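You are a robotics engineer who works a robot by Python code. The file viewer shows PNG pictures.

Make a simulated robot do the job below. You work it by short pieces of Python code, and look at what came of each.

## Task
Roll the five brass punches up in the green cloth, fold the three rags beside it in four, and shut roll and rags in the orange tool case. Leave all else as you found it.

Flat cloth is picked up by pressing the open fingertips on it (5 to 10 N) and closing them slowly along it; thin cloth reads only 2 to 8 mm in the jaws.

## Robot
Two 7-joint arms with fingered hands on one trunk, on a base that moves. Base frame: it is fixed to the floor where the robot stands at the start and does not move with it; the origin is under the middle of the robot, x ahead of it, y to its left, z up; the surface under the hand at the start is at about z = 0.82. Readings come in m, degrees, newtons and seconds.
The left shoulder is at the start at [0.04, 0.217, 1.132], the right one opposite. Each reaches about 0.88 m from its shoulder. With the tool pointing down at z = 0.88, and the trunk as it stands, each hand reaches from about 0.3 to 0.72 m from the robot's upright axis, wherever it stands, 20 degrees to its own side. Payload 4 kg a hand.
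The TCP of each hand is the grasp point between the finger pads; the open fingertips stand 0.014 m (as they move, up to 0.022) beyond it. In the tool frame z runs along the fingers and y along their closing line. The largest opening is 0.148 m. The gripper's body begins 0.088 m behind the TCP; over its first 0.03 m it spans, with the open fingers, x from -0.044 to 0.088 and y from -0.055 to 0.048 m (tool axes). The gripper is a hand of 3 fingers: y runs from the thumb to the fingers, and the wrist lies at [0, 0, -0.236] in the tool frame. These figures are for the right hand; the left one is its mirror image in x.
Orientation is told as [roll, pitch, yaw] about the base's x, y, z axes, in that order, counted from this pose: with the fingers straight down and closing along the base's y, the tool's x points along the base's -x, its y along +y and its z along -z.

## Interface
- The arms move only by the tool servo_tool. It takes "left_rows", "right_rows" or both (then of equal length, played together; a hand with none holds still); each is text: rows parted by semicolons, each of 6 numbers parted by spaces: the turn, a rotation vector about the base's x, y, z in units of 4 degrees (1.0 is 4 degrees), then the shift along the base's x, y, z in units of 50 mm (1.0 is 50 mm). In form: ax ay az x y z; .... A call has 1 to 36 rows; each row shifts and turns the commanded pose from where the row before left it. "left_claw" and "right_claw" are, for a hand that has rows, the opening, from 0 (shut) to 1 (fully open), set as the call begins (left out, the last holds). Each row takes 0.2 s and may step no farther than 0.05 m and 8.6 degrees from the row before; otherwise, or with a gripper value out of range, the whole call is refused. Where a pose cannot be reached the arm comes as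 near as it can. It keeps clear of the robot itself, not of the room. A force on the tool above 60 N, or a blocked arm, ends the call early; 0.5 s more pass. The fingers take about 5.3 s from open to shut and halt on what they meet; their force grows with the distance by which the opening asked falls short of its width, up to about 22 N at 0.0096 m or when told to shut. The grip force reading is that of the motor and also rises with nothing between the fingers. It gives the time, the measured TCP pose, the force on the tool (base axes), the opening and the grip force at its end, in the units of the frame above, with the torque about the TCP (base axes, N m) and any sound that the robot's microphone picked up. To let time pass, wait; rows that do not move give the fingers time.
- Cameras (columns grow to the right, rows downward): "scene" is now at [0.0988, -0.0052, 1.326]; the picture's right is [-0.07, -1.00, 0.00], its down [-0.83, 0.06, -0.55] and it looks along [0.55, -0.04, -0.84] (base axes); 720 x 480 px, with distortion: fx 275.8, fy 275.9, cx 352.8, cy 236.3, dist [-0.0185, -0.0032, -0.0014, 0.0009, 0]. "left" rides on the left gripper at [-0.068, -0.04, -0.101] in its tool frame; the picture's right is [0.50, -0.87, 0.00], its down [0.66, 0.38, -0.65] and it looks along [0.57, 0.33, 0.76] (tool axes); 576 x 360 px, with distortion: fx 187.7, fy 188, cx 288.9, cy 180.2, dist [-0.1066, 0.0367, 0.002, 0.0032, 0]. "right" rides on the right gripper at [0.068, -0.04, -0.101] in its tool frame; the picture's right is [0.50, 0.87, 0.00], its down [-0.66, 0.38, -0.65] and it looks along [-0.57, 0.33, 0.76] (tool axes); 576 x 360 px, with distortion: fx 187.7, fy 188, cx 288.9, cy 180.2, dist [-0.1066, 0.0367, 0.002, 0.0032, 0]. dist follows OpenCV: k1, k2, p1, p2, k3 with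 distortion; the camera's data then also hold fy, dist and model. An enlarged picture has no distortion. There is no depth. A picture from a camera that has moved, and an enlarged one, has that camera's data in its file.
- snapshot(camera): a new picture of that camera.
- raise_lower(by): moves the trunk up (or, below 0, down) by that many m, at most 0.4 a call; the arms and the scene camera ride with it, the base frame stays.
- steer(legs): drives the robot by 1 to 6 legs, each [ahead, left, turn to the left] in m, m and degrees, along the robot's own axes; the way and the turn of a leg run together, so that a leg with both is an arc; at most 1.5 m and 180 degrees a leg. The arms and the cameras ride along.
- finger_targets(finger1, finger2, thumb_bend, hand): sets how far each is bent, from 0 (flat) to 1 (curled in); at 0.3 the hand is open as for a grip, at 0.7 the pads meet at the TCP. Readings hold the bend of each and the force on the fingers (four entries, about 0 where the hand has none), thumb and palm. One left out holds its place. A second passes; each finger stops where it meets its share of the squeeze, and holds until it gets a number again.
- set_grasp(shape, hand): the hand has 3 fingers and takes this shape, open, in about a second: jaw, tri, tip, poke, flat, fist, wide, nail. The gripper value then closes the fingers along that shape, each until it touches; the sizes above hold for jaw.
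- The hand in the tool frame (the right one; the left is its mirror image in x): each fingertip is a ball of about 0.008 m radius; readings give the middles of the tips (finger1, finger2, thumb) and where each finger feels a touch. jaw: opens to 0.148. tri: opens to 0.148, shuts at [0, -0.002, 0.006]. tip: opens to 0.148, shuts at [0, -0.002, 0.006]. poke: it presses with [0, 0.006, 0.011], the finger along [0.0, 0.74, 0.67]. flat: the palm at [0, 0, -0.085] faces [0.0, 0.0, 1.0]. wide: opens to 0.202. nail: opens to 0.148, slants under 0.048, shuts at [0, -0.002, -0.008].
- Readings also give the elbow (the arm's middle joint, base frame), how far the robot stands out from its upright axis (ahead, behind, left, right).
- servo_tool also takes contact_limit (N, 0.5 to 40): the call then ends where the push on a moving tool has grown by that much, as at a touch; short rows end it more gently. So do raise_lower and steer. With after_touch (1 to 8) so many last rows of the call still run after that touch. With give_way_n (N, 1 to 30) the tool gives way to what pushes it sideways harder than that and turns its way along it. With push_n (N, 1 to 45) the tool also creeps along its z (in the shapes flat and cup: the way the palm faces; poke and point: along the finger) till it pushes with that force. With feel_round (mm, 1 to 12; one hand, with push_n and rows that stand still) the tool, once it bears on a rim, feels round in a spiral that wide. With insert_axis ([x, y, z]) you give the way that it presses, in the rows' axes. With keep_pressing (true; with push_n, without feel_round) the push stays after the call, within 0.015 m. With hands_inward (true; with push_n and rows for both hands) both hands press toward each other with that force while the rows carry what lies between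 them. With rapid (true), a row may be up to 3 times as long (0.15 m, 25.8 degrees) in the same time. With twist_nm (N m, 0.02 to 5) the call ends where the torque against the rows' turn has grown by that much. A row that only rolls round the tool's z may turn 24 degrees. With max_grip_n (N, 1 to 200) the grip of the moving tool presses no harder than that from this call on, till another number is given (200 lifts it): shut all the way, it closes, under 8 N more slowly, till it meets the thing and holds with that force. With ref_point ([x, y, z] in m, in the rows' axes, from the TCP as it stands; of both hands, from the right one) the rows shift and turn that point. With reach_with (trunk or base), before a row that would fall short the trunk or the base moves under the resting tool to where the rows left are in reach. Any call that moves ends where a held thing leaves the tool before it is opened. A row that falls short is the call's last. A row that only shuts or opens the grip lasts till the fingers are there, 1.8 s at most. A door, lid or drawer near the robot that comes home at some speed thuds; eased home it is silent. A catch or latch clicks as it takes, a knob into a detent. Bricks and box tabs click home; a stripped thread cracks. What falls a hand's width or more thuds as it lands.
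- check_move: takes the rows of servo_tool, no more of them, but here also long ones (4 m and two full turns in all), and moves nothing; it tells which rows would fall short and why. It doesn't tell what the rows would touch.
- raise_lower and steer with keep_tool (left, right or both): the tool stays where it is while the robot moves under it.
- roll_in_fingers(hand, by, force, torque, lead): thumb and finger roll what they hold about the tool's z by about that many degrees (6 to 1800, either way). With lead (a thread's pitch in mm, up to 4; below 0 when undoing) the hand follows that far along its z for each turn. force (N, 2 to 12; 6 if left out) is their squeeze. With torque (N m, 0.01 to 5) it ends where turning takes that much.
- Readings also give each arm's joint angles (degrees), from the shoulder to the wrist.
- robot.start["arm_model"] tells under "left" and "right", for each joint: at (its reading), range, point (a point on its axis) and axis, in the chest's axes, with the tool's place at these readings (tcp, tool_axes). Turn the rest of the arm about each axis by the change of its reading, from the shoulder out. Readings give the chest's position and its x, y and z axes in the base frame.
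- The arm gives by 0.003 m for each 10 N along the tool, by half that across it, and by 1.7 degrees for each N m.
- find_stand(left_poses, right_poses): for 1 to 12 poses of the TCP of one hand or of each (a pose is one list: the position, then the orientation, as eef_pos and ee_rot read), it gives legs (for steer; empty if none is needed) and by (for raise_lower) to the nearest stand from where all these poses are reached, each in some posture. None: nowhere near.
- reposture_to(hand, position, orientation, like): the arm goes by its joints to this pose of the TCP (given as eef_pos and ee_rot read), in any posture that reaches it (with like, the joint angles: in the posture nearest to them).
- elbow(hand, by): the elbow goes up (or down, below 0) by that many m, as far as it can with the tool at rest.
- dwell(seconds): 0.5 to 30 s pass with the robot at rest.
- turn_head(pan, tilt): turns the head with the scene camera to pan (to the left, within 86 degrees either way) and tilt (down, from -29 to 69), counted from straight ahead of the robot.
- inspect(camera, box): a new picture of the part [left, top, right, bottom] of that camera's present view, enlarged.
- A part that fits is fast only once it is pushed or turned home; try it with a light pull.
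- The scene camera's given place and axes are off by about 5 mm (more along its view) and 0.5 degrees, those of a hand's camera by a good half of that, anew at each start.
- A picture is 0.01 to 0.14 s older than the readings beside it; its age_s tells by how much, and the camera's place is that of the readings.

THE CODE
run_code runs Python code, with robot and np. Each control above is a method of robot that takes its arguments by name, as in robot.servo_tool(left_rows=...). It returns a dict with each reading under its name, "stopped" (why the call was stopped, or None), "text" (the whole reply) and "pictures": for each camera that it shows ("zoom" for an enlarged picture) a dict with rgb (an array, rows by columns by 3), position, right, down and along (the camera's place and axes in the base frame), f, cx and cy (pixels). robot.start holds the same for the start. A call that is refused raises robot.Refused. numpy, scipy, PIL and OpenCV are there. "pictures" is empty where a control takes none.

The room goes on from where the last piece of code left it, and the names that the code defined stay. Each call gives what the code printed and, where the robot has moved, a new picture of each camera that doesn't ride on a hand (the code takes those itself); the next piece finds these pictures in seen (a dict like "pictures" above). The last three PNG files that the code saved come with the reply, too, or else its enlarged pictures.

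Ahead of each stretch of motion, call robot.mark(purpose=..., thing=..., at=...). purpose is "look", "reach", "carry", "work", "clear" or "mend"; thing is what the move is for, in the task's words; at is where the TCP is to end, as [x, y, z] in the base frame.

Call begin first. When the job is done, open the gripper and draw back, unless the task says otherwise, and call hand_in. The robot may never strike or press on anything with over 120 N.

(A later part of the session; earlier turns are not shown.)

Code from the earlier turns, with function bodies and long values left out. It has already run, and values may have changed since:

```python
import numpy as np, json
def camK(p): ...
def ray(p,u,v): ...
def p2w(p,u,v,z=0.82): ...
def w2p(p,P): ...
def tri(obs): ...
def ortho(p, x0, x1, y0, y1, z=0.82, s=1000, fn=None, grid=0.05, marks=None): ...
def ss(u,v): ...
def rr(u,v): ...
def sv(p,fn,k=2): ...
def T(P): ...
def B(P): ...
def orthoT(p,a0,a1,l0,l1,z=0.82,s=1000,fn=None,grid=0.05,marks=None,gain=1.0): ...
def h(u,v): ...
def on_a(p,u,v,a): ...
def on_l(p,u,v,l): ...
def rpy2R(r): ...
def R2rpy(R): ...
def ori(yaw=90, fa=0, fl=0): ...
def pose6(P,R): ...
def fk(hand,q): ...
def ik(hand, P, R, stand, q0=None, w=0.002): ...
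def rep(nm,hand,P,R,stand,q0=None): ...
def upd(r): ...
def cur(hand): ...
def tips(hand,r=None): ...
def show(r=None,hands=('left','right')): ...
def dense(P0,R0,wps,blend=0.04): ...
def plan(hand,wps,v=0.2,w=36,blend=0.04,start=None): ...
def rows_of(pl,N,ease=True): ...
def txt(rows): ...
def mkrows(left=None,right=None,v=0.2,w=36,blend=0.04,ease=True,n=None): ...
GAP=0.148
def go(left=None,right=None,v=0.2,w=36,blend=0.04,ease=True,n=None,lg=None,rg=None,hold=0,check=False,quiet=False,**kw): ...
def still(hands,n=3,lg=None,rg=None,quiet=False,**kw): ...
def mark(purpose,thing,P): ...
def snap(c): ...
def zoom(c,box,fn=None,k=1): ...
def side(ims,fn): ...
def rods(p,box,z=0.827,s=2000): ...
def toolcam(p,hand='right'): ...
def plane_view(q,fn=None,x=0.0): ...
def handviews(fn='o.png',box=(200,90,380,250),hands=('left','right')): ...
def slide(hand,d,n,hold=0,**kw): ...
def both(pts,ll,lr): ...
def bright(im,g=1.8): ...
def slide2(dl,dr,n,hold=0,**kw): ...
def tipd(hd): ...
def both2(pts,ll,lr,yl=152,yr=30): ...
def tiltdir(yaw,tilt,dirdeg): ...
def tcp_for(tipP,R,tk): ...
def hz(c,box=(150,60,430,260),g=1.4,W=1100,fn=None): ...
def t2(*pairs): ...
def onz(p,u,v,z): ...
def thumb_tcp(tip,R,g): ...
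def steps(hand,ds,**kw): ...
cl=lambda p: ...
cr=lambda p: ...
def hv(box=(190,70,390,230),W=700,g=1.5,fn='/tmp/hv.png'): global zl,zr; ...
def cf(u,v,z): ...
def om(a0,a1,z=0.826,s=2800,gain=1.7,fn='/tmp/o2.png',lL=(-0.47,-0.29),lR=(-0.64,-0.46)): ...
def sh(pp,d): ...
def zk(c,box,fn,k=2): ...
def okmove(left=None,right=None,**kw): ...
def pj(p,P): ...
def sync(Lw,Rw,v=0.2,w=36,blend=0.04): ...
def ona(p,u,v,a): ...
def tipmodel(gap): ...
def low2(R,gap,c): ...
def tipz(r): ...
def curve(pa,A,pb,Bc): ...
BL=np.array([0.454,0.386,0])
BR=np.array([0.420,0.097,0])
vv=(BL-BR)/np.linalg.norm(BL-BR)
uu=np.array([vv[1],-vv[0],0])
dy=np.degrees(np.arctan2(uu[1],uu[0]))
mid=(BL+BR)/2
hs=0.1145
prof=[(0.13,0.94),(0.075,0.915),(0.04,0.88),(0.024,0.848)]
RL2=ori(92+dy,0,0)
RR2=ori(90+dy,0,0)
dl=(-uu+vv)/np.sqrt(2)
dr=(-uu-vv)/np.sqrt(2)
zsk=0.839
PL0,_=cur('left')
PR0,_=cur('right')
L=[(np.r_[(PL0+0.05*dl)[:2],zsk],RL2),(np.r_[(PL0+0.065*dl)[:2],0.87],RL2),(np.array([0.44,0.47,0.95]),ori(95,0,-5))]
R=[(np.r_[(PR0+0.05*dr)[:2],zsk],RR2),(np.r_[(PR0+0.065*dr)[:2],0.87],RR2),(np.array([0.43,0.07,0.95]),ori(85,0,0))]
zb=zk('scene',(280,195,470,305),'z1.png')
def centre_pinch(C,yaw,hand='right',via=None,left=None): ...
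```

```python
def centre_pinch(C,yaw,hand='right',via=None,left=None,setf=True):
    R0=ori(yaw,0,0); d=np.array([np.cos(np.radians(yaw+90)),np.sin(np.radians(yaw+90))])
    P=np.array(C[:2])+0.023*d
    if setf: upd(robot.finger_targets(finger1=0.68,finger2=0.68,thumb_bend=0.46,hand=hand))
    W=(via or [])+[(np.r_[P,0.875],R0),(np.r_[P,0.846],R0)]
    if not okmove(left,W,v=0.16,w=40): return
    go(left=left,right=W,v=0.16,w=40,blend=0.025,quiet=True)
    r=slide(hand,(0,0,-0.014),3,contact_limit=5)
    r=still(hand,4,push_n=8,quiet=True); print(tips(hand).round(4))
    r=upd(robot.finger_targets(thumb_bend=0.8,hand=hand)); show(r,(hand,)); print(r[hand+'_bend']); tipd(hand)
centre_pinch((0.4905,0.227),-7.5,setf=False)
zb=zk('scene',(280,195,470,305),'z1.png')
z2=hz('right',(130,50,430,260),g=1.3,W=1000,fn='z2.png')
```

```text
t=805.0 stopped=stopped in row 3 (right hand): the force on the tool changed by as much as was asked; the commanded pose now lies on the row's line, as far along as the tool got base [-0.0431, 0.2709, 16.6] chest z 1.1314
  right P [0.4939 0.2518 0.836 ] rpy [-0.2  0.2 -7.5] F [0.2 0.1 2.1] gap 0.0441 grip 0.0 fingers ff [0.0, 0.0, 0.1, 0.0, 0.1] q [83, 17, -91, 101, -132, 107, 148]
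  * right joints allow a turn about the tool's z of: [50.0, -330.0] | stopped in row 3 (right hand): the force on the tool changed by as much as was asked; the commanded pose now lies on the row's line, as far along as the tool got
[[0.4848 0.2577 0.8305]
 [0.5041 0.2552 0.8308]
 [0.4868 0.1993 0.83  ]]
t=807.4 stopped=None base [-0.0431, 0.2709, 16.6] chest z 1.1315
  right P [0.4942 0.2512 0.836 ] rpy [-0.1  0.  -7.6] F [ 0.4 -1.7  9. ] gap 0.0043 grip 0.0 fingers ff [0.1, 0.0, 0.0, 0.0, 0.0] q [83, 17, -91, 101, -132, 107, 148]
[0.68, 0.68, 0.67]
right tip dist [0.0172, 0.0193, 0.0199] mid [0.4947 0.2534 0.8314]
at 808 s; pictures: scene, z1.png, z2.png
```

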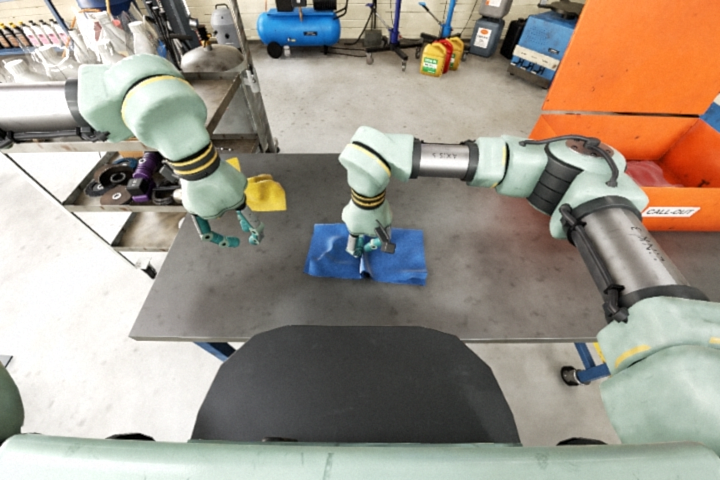

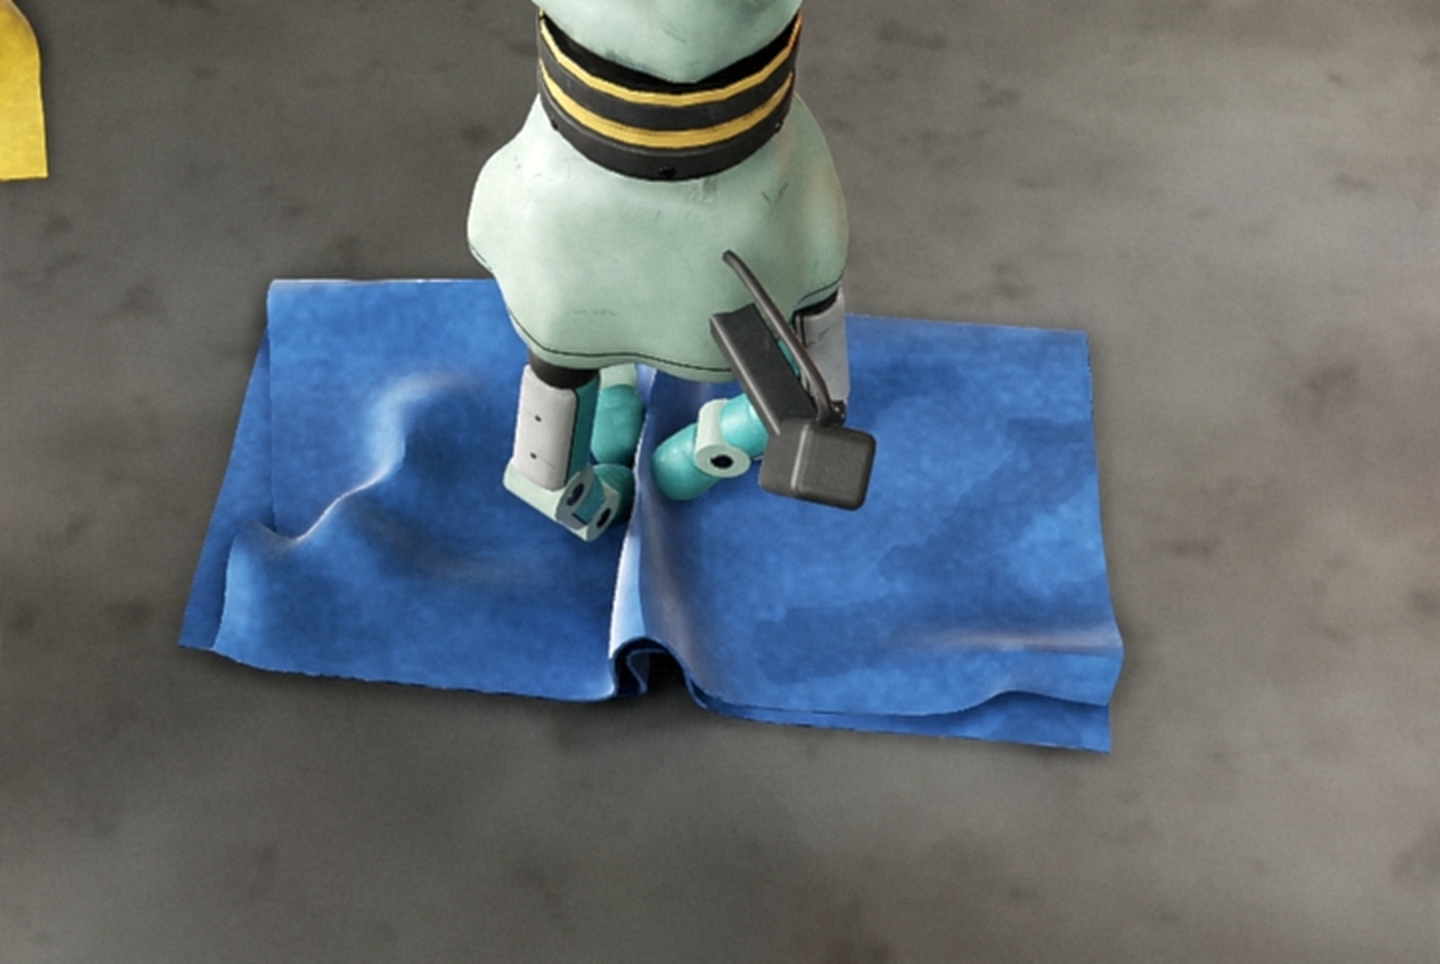

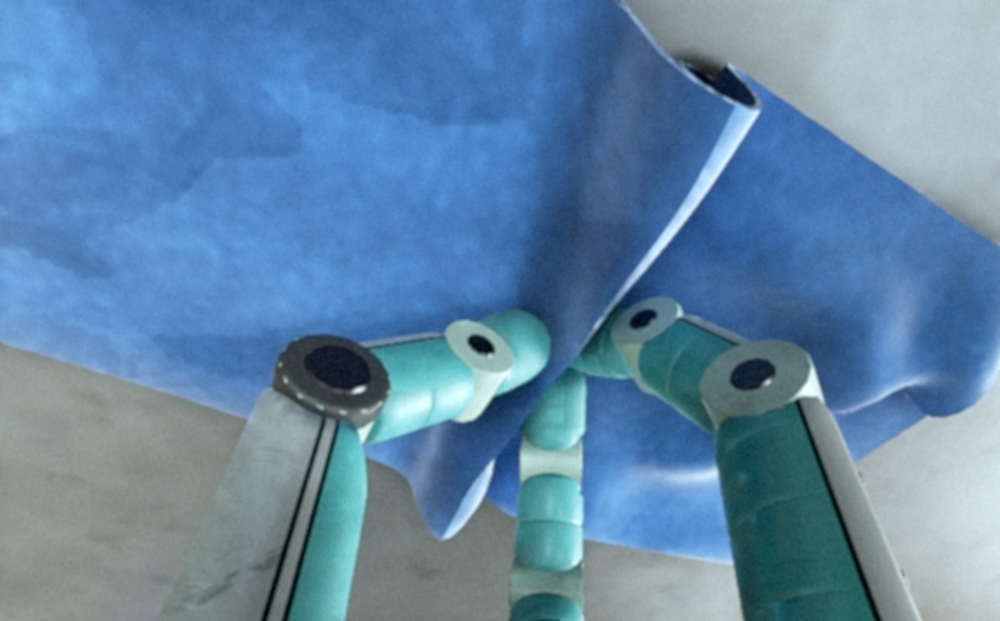

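```python
mark('carry','blue rag',(0.69,-0.325,0.845))
R0=ori(-7.5,0,0); P0=cur('right')[0]
R=[(P0+[0,0,0.04],R0),(P0+[0.003,-0.01,0.17],ori(0,0,0)),(np.array([0.58,0.045,1.135]),ori(85,8,0))]
if okmove(None,R,v=0.14,w=38):
    r=go(right=R,v=0.14,w=38); tipd('right')
z1=zk('scene',(400,60,620,260),'z1.png')
z2=hz('right',(130,0,430,260),g=1.3,W=900,fn='z2.png')
```

```text
t=811.9 stopped=None base [-0.0431, 0.2709, 16.6] chest z 1.1315
  right P [0.5797 0.0435 1.1313] rpy [-7.6 -0.5 85.3] F [ 0.9 -0.1 -0.3] gap 0.002 grip 0.0 fingers ff [0.0, 0.1, 0.0, 0.0, 0.0] q [125, 36, -104, 84, -108, 117, 12]
  * right joints allow a turn about the tool's z of: [190.0, -180.0]
  wall 20s rows 19
right tip dist [0.0222, 0.0183, 0.0168] mid [0.5726 0.0441 1.1253]
at 813 s; pictures: scene, z1.png, z2.png
```

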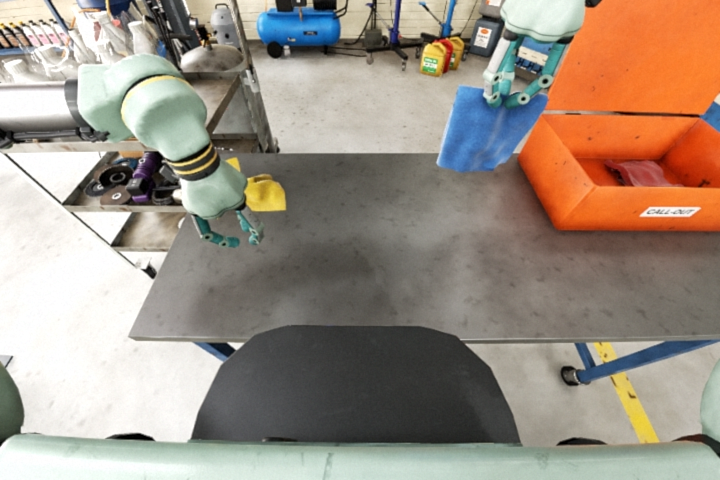

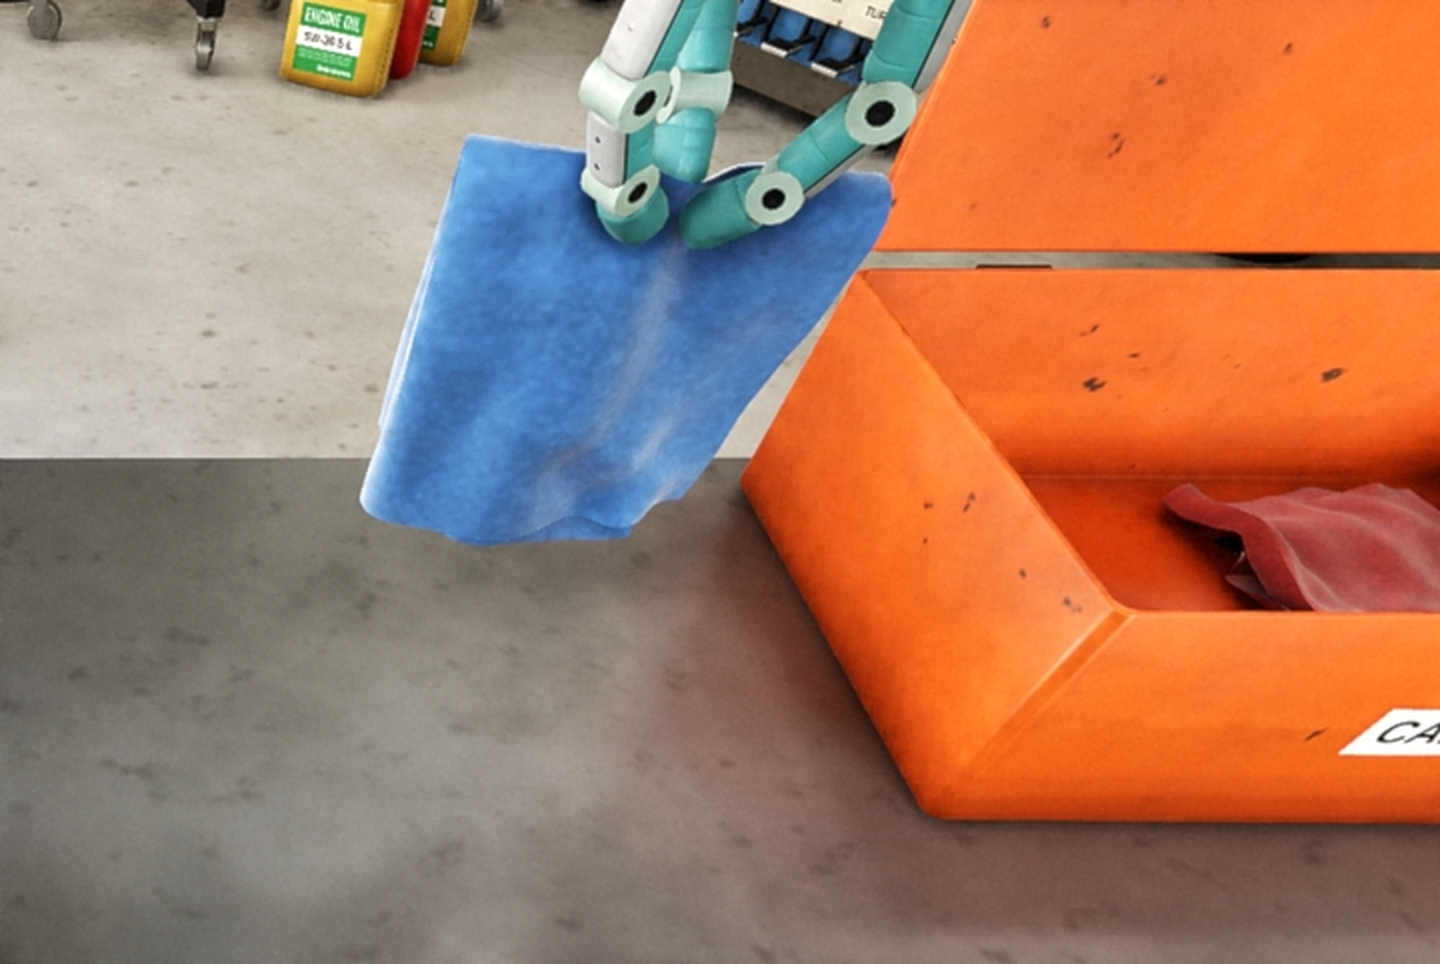

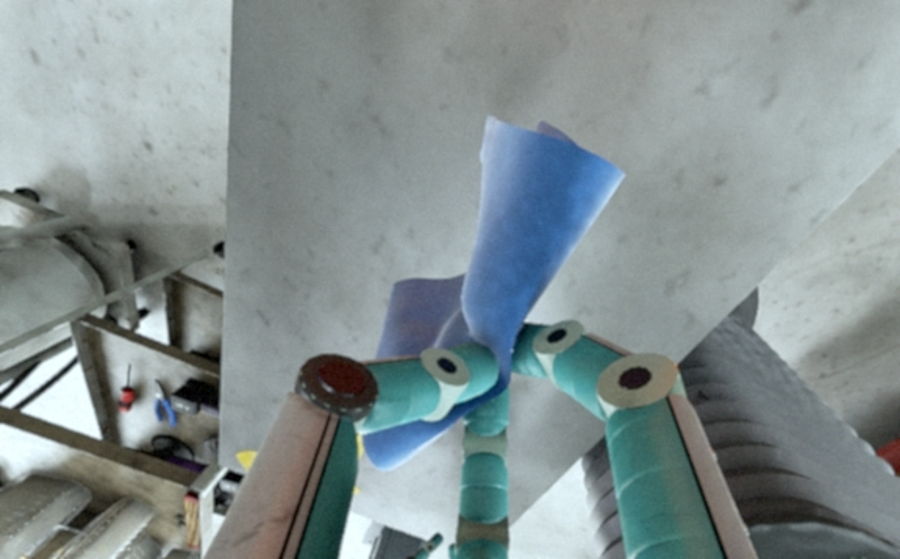

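```python
r=upd(robot.steer(legs=[[-0.001,-0.365,0]])); show(r); print(T(np.r_[r['robot x, y, heading'][:2],0]))
lb=-0.325
R=[((0.67,lb,1.13),ori(88,16,0)),((0.755,lb,1.05),ori(90,24,0)),((0.776,lb,0.985),ori(90,24,0))]
R=[(np.array(p),r) for p,r in R]
if okmove(None,R,v=0.15):
    r=go(right=R,v=0.15); tipd('right')
z1=zk('scene',(380,80,510,200),'z1.png')
z2=hz('right',(100,0,460,300),g=1.5,W=1000,fn='z2.png')
```

```text
t=815.1 stopped=None base [0.0628, -0.0789, 16.9] chest z 1.1315
  left P [0.4411 0.1062 0.9499] rpy [ 0.1  5.  94.7] F [1.1 0.2 0.7] gap 0.022 grip 0.0 jaw ff [0.1, 0.0, 0.1, 0.0, 0.0] q [112, 49, -107, 124, -105, 92, 50]
  right P [ 0.5791 -0.32    1.1318] rpy [-7.7 -0.4 85.1] F [ 0.9 -0.2 -0.4] gap 0.002 grip 0.2 fingers ff [0.0, 0.0, 0.0, 0.0, 0.1] q [125, 36, -104, 84, -108, 117, 12]
[ 0.0373 -0.0937  0.    ]
t=818.2 stopped=None base [0.0628, -0.0791, 16.9] chest z 1.1315
  right P [ 0.7759 -0.3269  0.9839] rpy [-23.9  -0.1  89.9] F [0.9 0.6 0.7] gap 0.0019 grip 0.0 fingers ff [0.0, 0.0, 0.0, 0.1, 0.0] q [100, 25, -99, 54, -116, 84, 7]
  * right joints allow a turn about the tool's z of: [180.0, -180.0]
  wall 16s rows 11
right tip dist [0.0222, 0.0169, 0.0161] mid [ 0.7701 -0.3271  0.9761]
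at 819 s; pictures: scene, z1.png, z2.png
```

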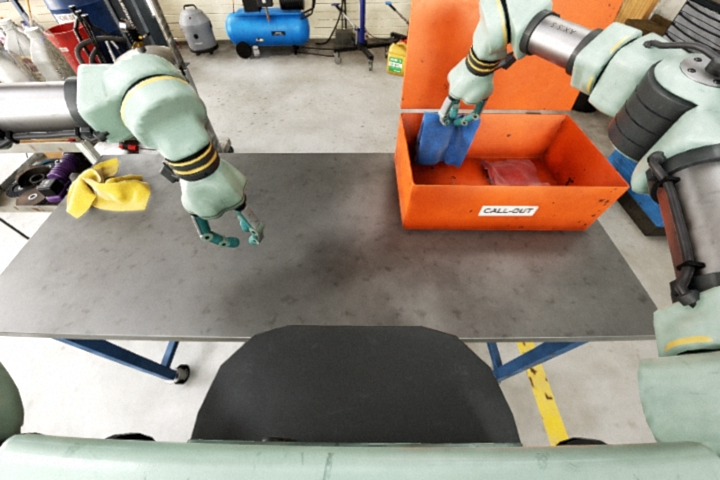

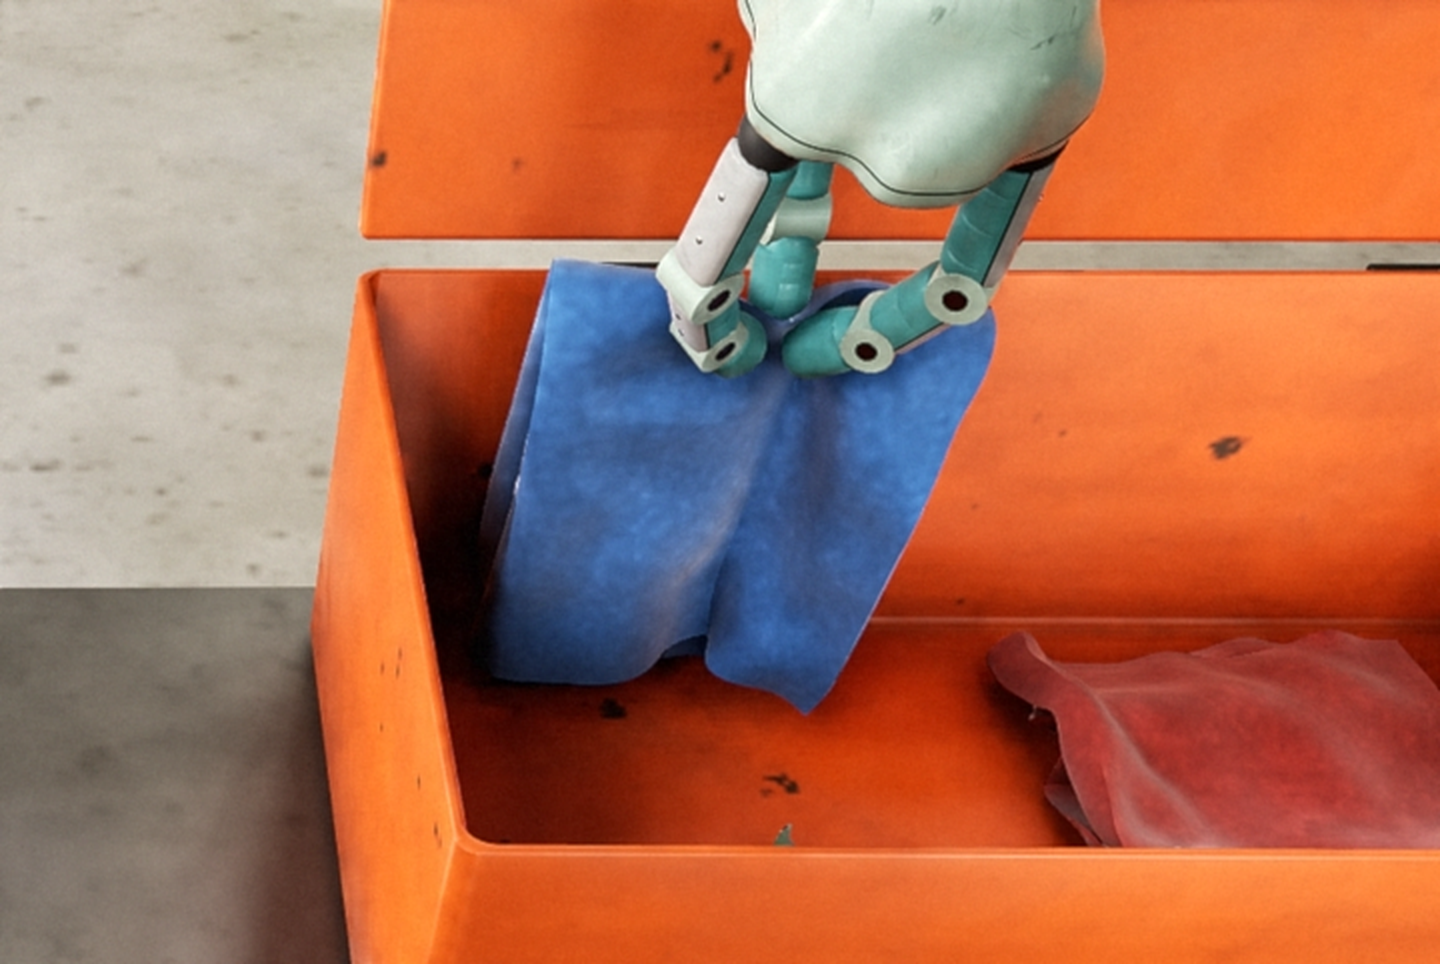

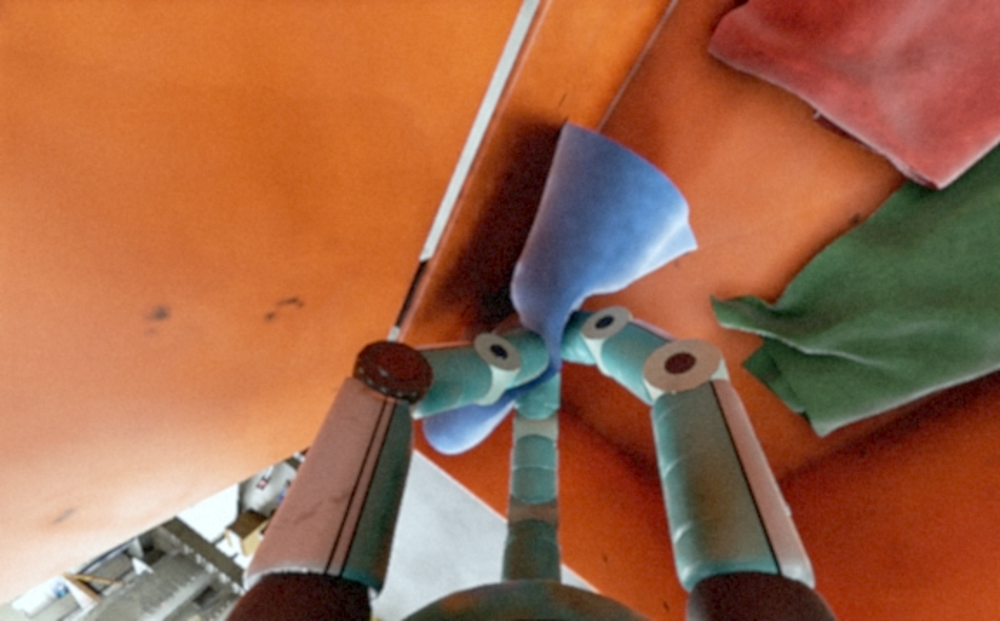

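```python
lb=-0.325
R=[((0.767,lb,0.962),ori(90,24,0)),((0.738,lb,0.925),ori(90,23,0)),((0.70,lb,0.875),ori(90,20,0)),((0.678,lb,0.848),ori(90,18,0))]
R=[(np.array(p),r) for p,r in R]
if okmove(None,R,v=0.09):
    r=go(right=R,v=0.09,blend=0.02); tipd('right')
    mark('clear','blue rag',(0.70,lb,0.95))
    still('right',3,rg=0.024,quiet=True)
    R=[(np.array([0.679,lb,0.885]),ori(90,17,0)),(np.array([0.70,lb,0.95]),ori(90,8,0))]
    if okmove(None,R,v=0.13): go(right=R,v=0.13)
z1=zk('scene',(385,120,515,200),'z1.png')
z2=hz('right',(100,0,460,300),g=1.5,W=1000,fn='z2.png')
orthoT(z2,0.56,0.85,-0.52,-0.20,z=0.835,s=3000,fn='o.png',grid=0.025,gain=1.5)
```

```text
t=823.0 stopped=None base [0.0628, -0.0791, 16.9] chest z 1.1315
  right P [ 0.6776 -0.3265  0.849 ] rpy [-18.    0.2  90.1] F [1.6 0.1 0.6] gap 0.0019 grip 0.1 fingers ff [0.0, 0.0, 0.0, 0.1, 0.0] q [91, 36, -102, 83, -124, 79, 28]
  * right joints allow a turn about the tool's z of: [170.0, -210.0]
  wall 16s rows 12
right tip dist [0.0226, 0.0166, 0.0161] mid [ 0.6714 -0.3268  0.8419]
t=826.1 stopped=None base [0.0628, -0.0791, 16.9] chest z 1.1315
  right P [ 0.6996 -0.3248  0.9501] rpy [-8.1 -0.3 90. ] F [ 0.5 -0.3 -0.4] gap 0.0246 grip 0.0 jaw ff [0.0, 0.0, 0.0, 0.0, 0.1] q [101, 27, -104, 61, -110, 96, 4]
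  * right joints allow a turn about the tool's z of: [190.0, -170.0]
  wall 9s rows 6
at 826 s; pictures: scene, z1.png, z2.png, o.png
```

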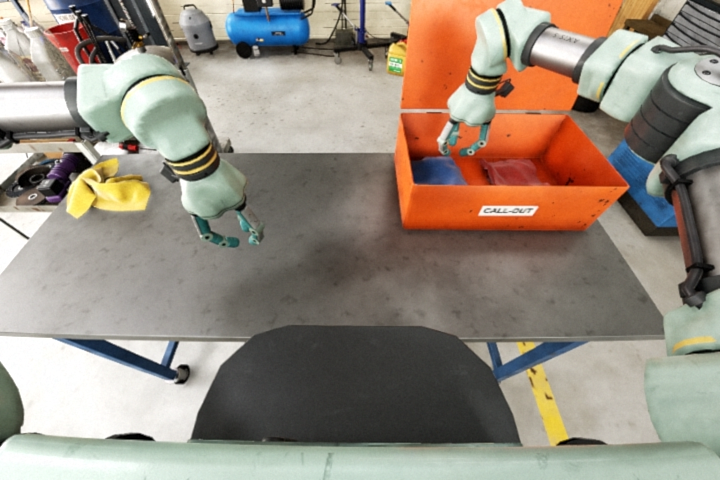

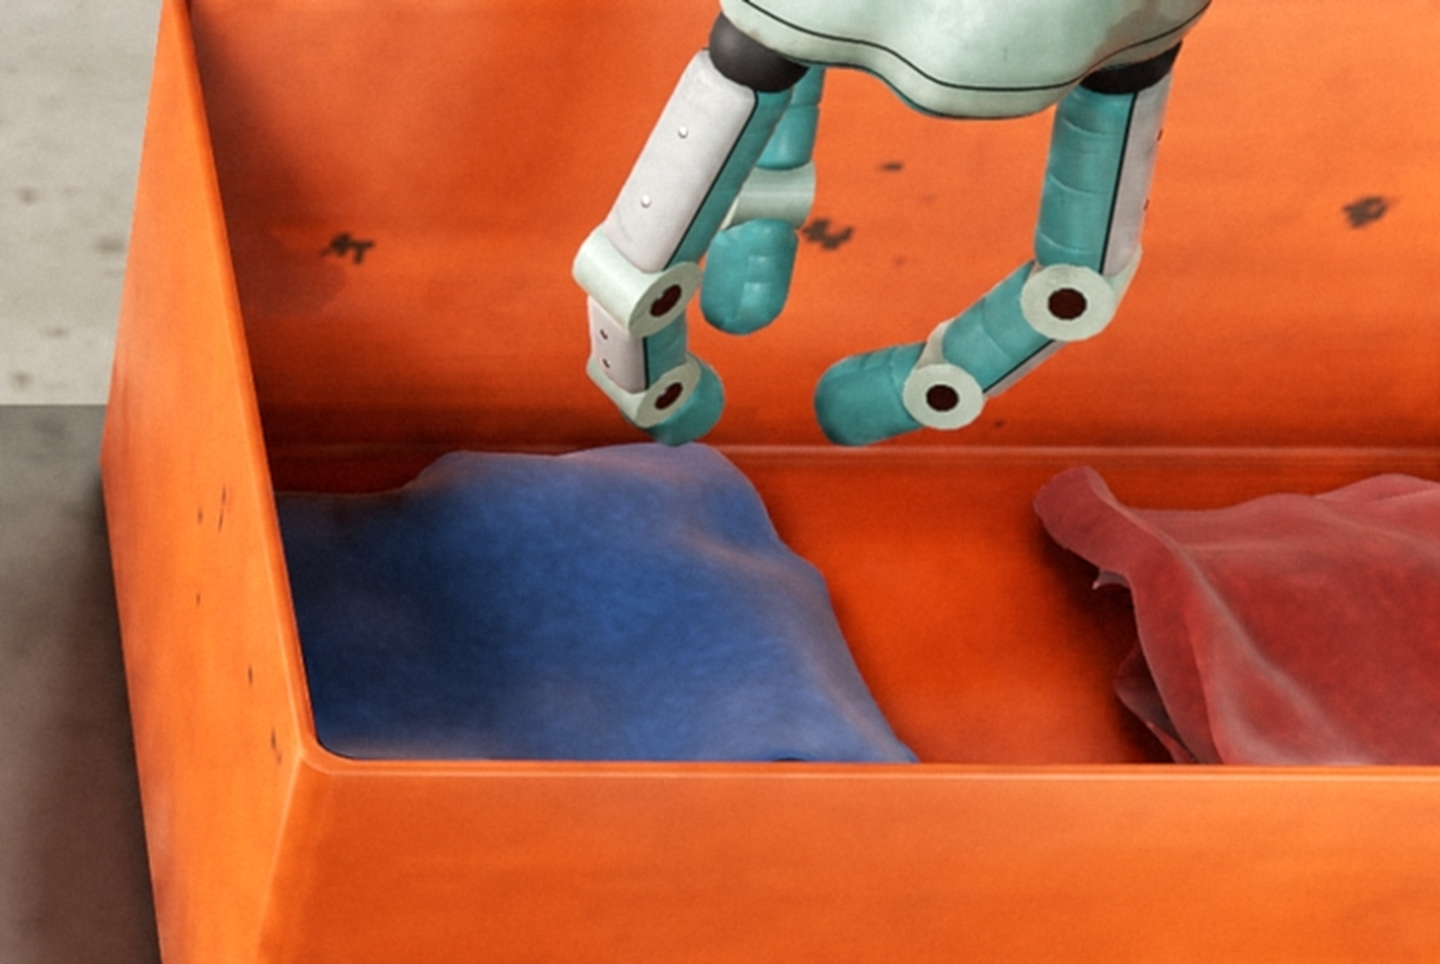

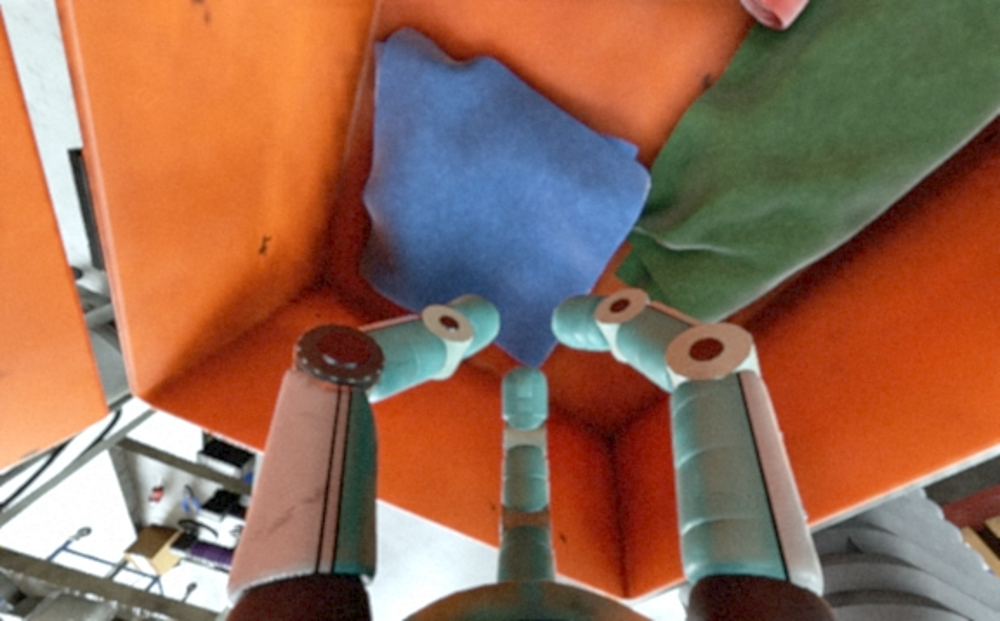

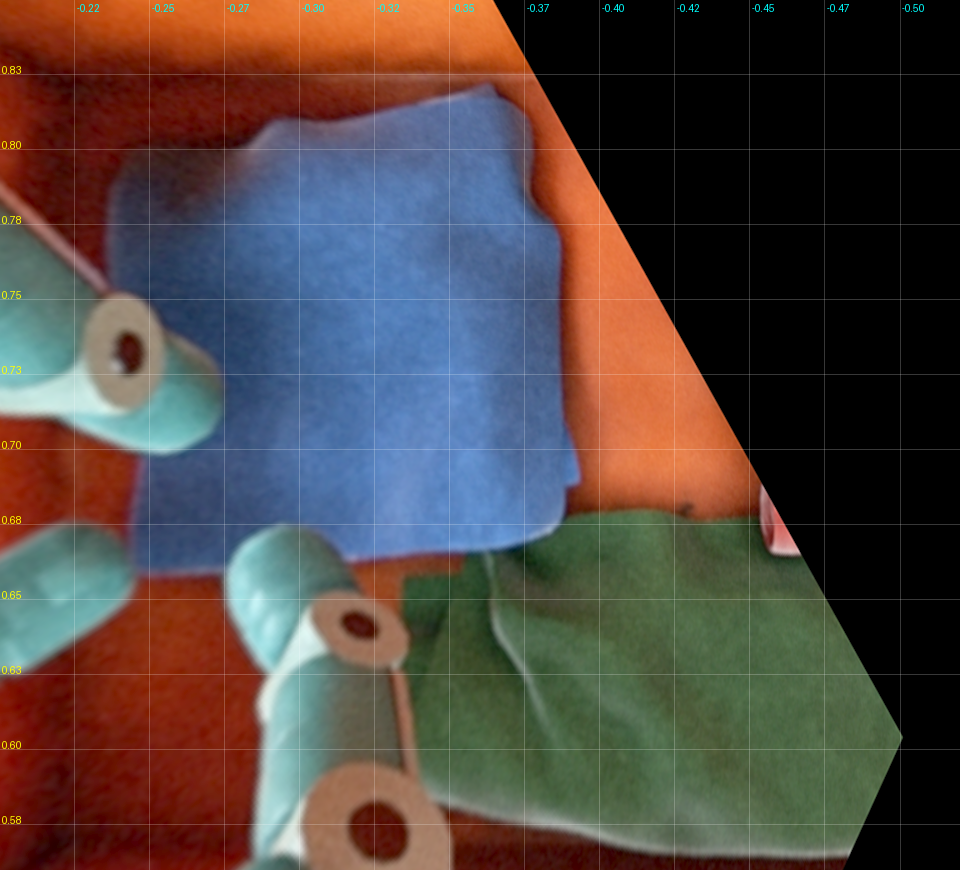

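```python
zs=sh(z1,[0,0.006,0])
print('farR',t2((zs,(705,447)),(z2,(408,30))))
print('bumpFar',t2((zs,(450,452)),(z2,(364,196))))
print('bumpR',t2((zs,(815,570)),(z2,(490,57))))
print('nearR',[onz(z2,650,180,z) for z in (0.835,0.855)])
print('nearL',[onz(z2,538,368,z) for z in (0.835,0.855)])
print('red farL',onz(zs,1085,467,0.85), 'wall', onz(zs,310,760,0.957),onz(zs,190,10,0.957))
```

```text
farR (array([ 0.8104, -0.3721,  0.84  ]), [0.0049, 0.0049])
bumpFar (array([ 0.805 , -0.2984,  0.8457]), [0.0002, 0.0002])
bumpR (array([ 0.7705, -0.3876,  0.8353]), [0.0014, 0.0014])
nearR [array([ 0.6743, -0.3854,  0.835 ]), array([ 0.6789, -0.3861,  0.855 ])]
nearL [array([ 0.6585, -0.2463,  0.835 ]), array([ 0.6645, -0.2596,  0.855 ])]
red farL [ 0.7925 -0.4594  0.85  ] wall [ 0.5611 -0.2095  0.957 ] [ 0.8226 -0.2165  0.957 ]
at 826 s; pictures: none, as the robot has not moved
```

```python
mark('reach','yellow rag',(0.64,0.46,0.84))
R=[(np.array([0.685,-0.32,1.0]),ori(90,8,0)),(np.array([0.60,-0.22,1.02]),ori(80,3,0))]
L=[(np.array([0.42,0.16,0.97]),ori(100,0,-8))]
if okmove(L,R,v=0.16):
    go(left=L,right=R,v=0.16,rg=0.036,lg=0.036,quiet=True)
    r=upd(robot.steer(legs=[[0.001,0.49,0]])); show(r); print(T(np.r_[r['robot x, y, heading'][:2],0]))
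zy=zk('scene',(240,145,360,230),'z1.png')
pr=snap('right'); pl=snap('left'); print(pj(pr,(0.68,0.55,0.84)),pj(pl,(0.68,0.55,0.84)))
```

```text
t=832.2 stopped=None base [-0.0742, 0.3833, 16.2] chest z 1.1315
  left P [0.4219 0.6383 0.9701] rpy [ 1.1  7.7 99.9] F [ 1.2 -0.2  1. ] gap 0.0349 grip 0.0 jaw ff [0.0, 0.0, 0.1, 0.0, 0.1] q [116, 61, -107, 127, -103, 96, 45]
  right P [0.6024 0.2574 1.0187] rpy [-2.8 -0.5 79.6] F [ 0.6 -0.1  0.1] gap 0.0353 grip 0.0 jaw ff [0.0, 0.0, 0.0, 0.0, 0.0] q [110, 24, -100, 82, -109, 108, 31]
[0.0398 0.3884 0.    ]
[218, 208] [514, 81]
at 832 s; pictures: scene, z1.png
```

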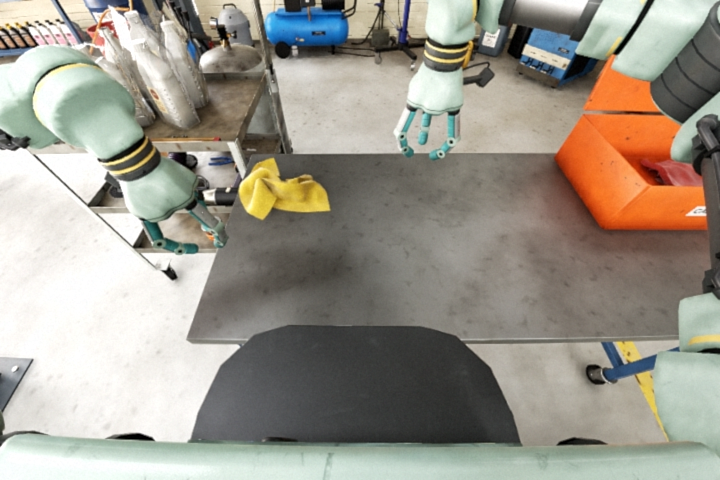

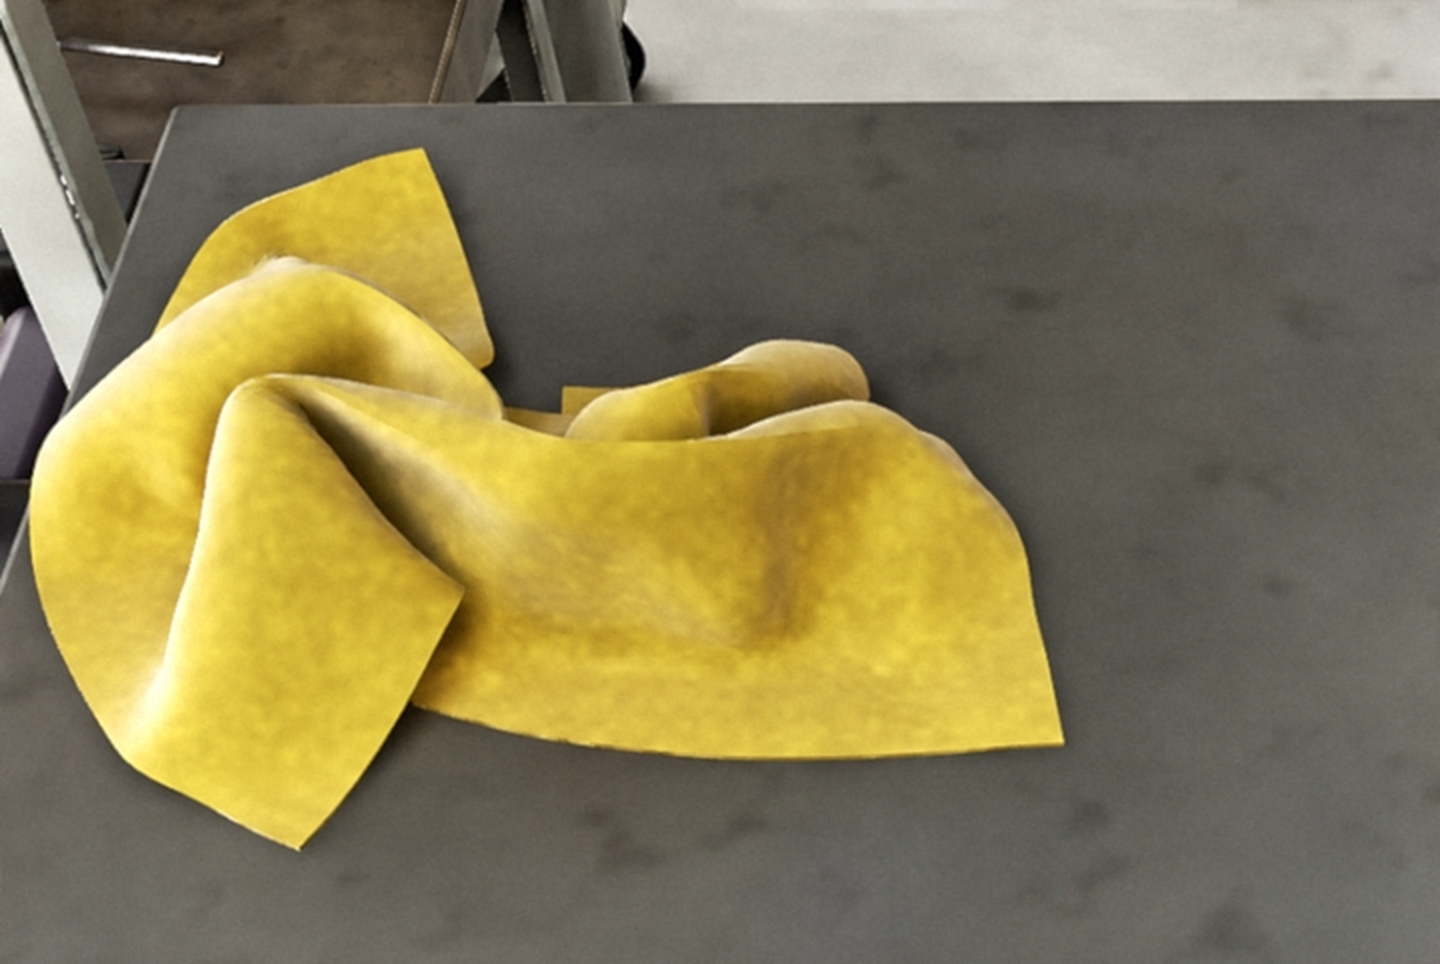

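```python
zs=sh(zy,[0,0.006,0])
Y1=onz(zs,1063,742,0.823); E1=onz(zs,1035,610,0.825); E2=onz(zs,850,755,0.823); Y2=onz(zs,300,848,0.823); print(Y1,E1,E2,Y2)
def corner_plan(C0,E1,E2,off=0.031):
    u1=(E1-C0)[:2]; u1/=np.linalg.norm(u1); u2=(E2-C0)[:2]; u2/=np.linalg.norm(u2); b=(u1+u2)/np.linalg.norm(u1+u2)
    return b,np.degrees(np.arctan2(b[1],b[0]))
bis,ang=corner_plan(Y1,E1,E2); Pc=Y1[:2]+[0.003,0]+0.031*bis; yawR=ang+180-150; print(bis,ang,Pc,yawR)
RY=ori(yawR,0,0)
R=[(np.r_[Pc+[-0.005,-0.02],0.91],RY),(np.r_[Pc,0.875],RY),(np.r_[Pc,0.85],RY)]
mark('reach','yellow rag',np.r_[Pc,0.835])
if okmove(None,R,v=0.16):
    go(right=R,v=0.16,blend=0.025)
zr=hz('right',(170,60,410,260),g=1.3,W=1000,fn='z2.png')
zb=zk('scene',(270,160,360,230),'z1.png')
```

```text
[0.6191 0.4484 0.823 ] [0.6587 0.4565 0.825 ] [0.6154 0.4956 0.823 ] [0.5886 0.6125 0.823 ]
[0.6015 0.7989] 53.021185582321344 [0.6407 0.4732] 83.02118558232135
t=835.6 stopped=None base [-0.0742, 0.3835, 16.2] chest z 1.1315
  right P [0.6405 0.4747 0.8509] rpy [-0.3  0.1 82.9] F [ 0.6  0.2 -0.2] gap 0.0353 grip 0.1 jaw ff [0.0, 0.0, 0.0, 0.0, 0.1] q [89, -15, -104, 33, -109, 98, 24]
  * right joints allow a turn about the tool's z of: [150.0, -190.0]
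  wall 4s rows 11
at 836 s; pictures: scene, z2.png, z1.png
```

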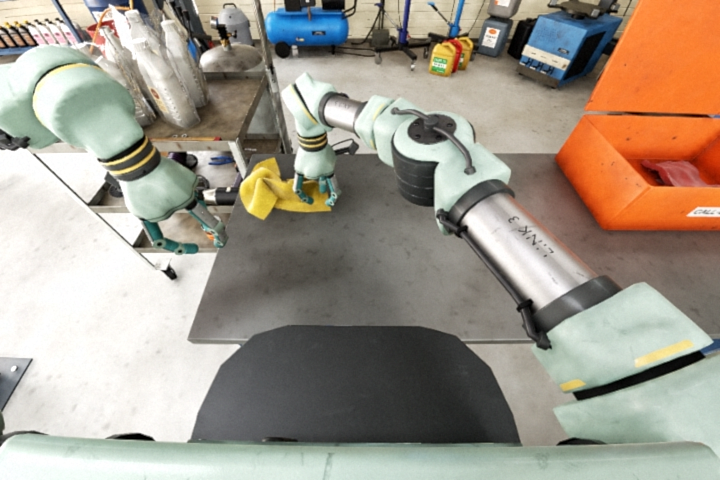

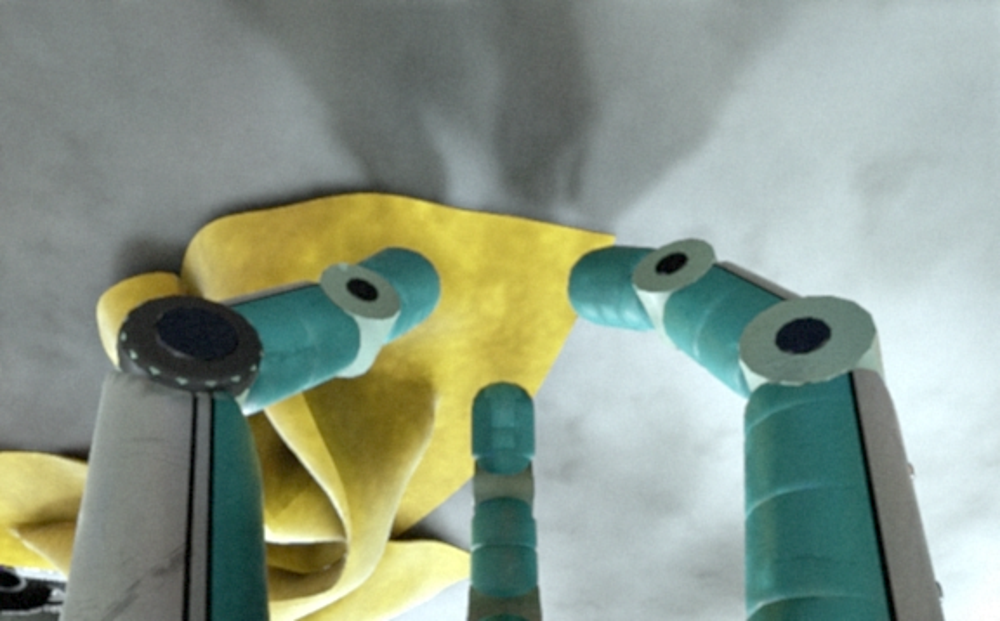

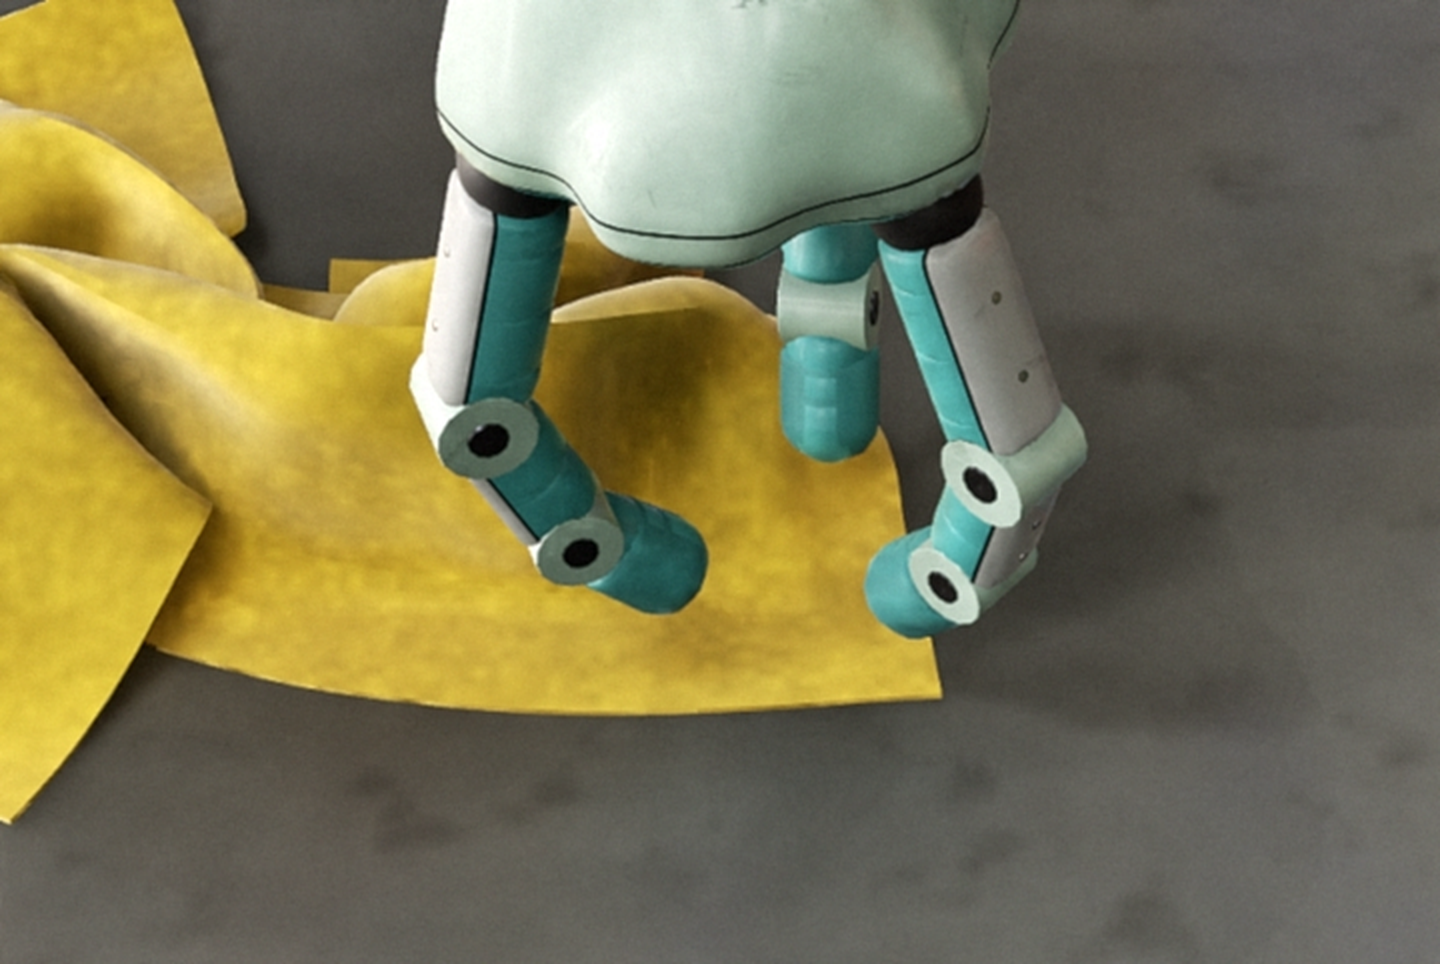

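```python
C1=onz(zr,616,236,0.8225); print(C1, tips('right').round(4))
d=np.r_[(C1[:2]+0.030*bis)-cur('right')[0][:2],0]; print(d)
d=np.clip(d,-0.006,0.006)
mark('work','yellow rag',np.r_[Pc,0.835])
r=slide('right',d+[0,0,-0.018],4,contact_limit=3)
still('right',2,push_n=6,quiet=True)
r=still('right',9,rg=0.0,push_n=6); tipd('right')
zr=hz('right',(170,60,410,260),g=1.3,W=1000,fn='z2.png')
zb=zk('scene',(270,160,360,230),'z1.png')
```

```text
[0.6197 0.4494 0.8225] [[0.6243 0.4537 0.8453]
 [0.6304 0.4989 0.8443]
 [0.666  0.471  0.8451]]
[-0.0028 -0.0014  0.    ]
t=837.2 stopped=stopped in row 4 (right hand): the force on the tool changed by as much as was asked; the commanded pose now lies on the row's line, as far along as the tool got base [-0.0742, 0.3835, 16.2] chest z 1.1314
  right P [0.6384 0.474  0.8362] rpy [-0.2  0.1 82.9] F [ 0.2 -0.4  0.7] gap 0.0359 grip 0.2 jaw ff [0.0, 0.0, 0.0, 0.0, 0.1] q [88, -14, -104, 34, -110, 97, 25]
  * right joints allow a turn about the tool's z of: [150.0, -190.0] | stopped in row 4 (right hand): the force on the tool changed by as much as was asked; the commanded pose now lies on the row's line, as far along as the tool got
t=841.6 stopped=None base [-0.0742, 0.3835, 16.2] chest z 1.1316
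  right P [0.6383 0.4735 0.8364] rpy [-0.4  0.  82.9] F [1.9 0.5 5.6] gap 0.0 grip 22.2 jaw ff [0.0, 0.0, 0.0, 0.0, 0.0] q [88, -14, -104, 34, -110, 97, 25]
  * right joints allow a turn about the tool's z of: [150.0, -190.0]
right tip dist [0.0166, 0.0151, 0.0147] mid [0.6358 0.474  0.8301]
at 842 s; pictures: scene, z2.png, z1.png
```

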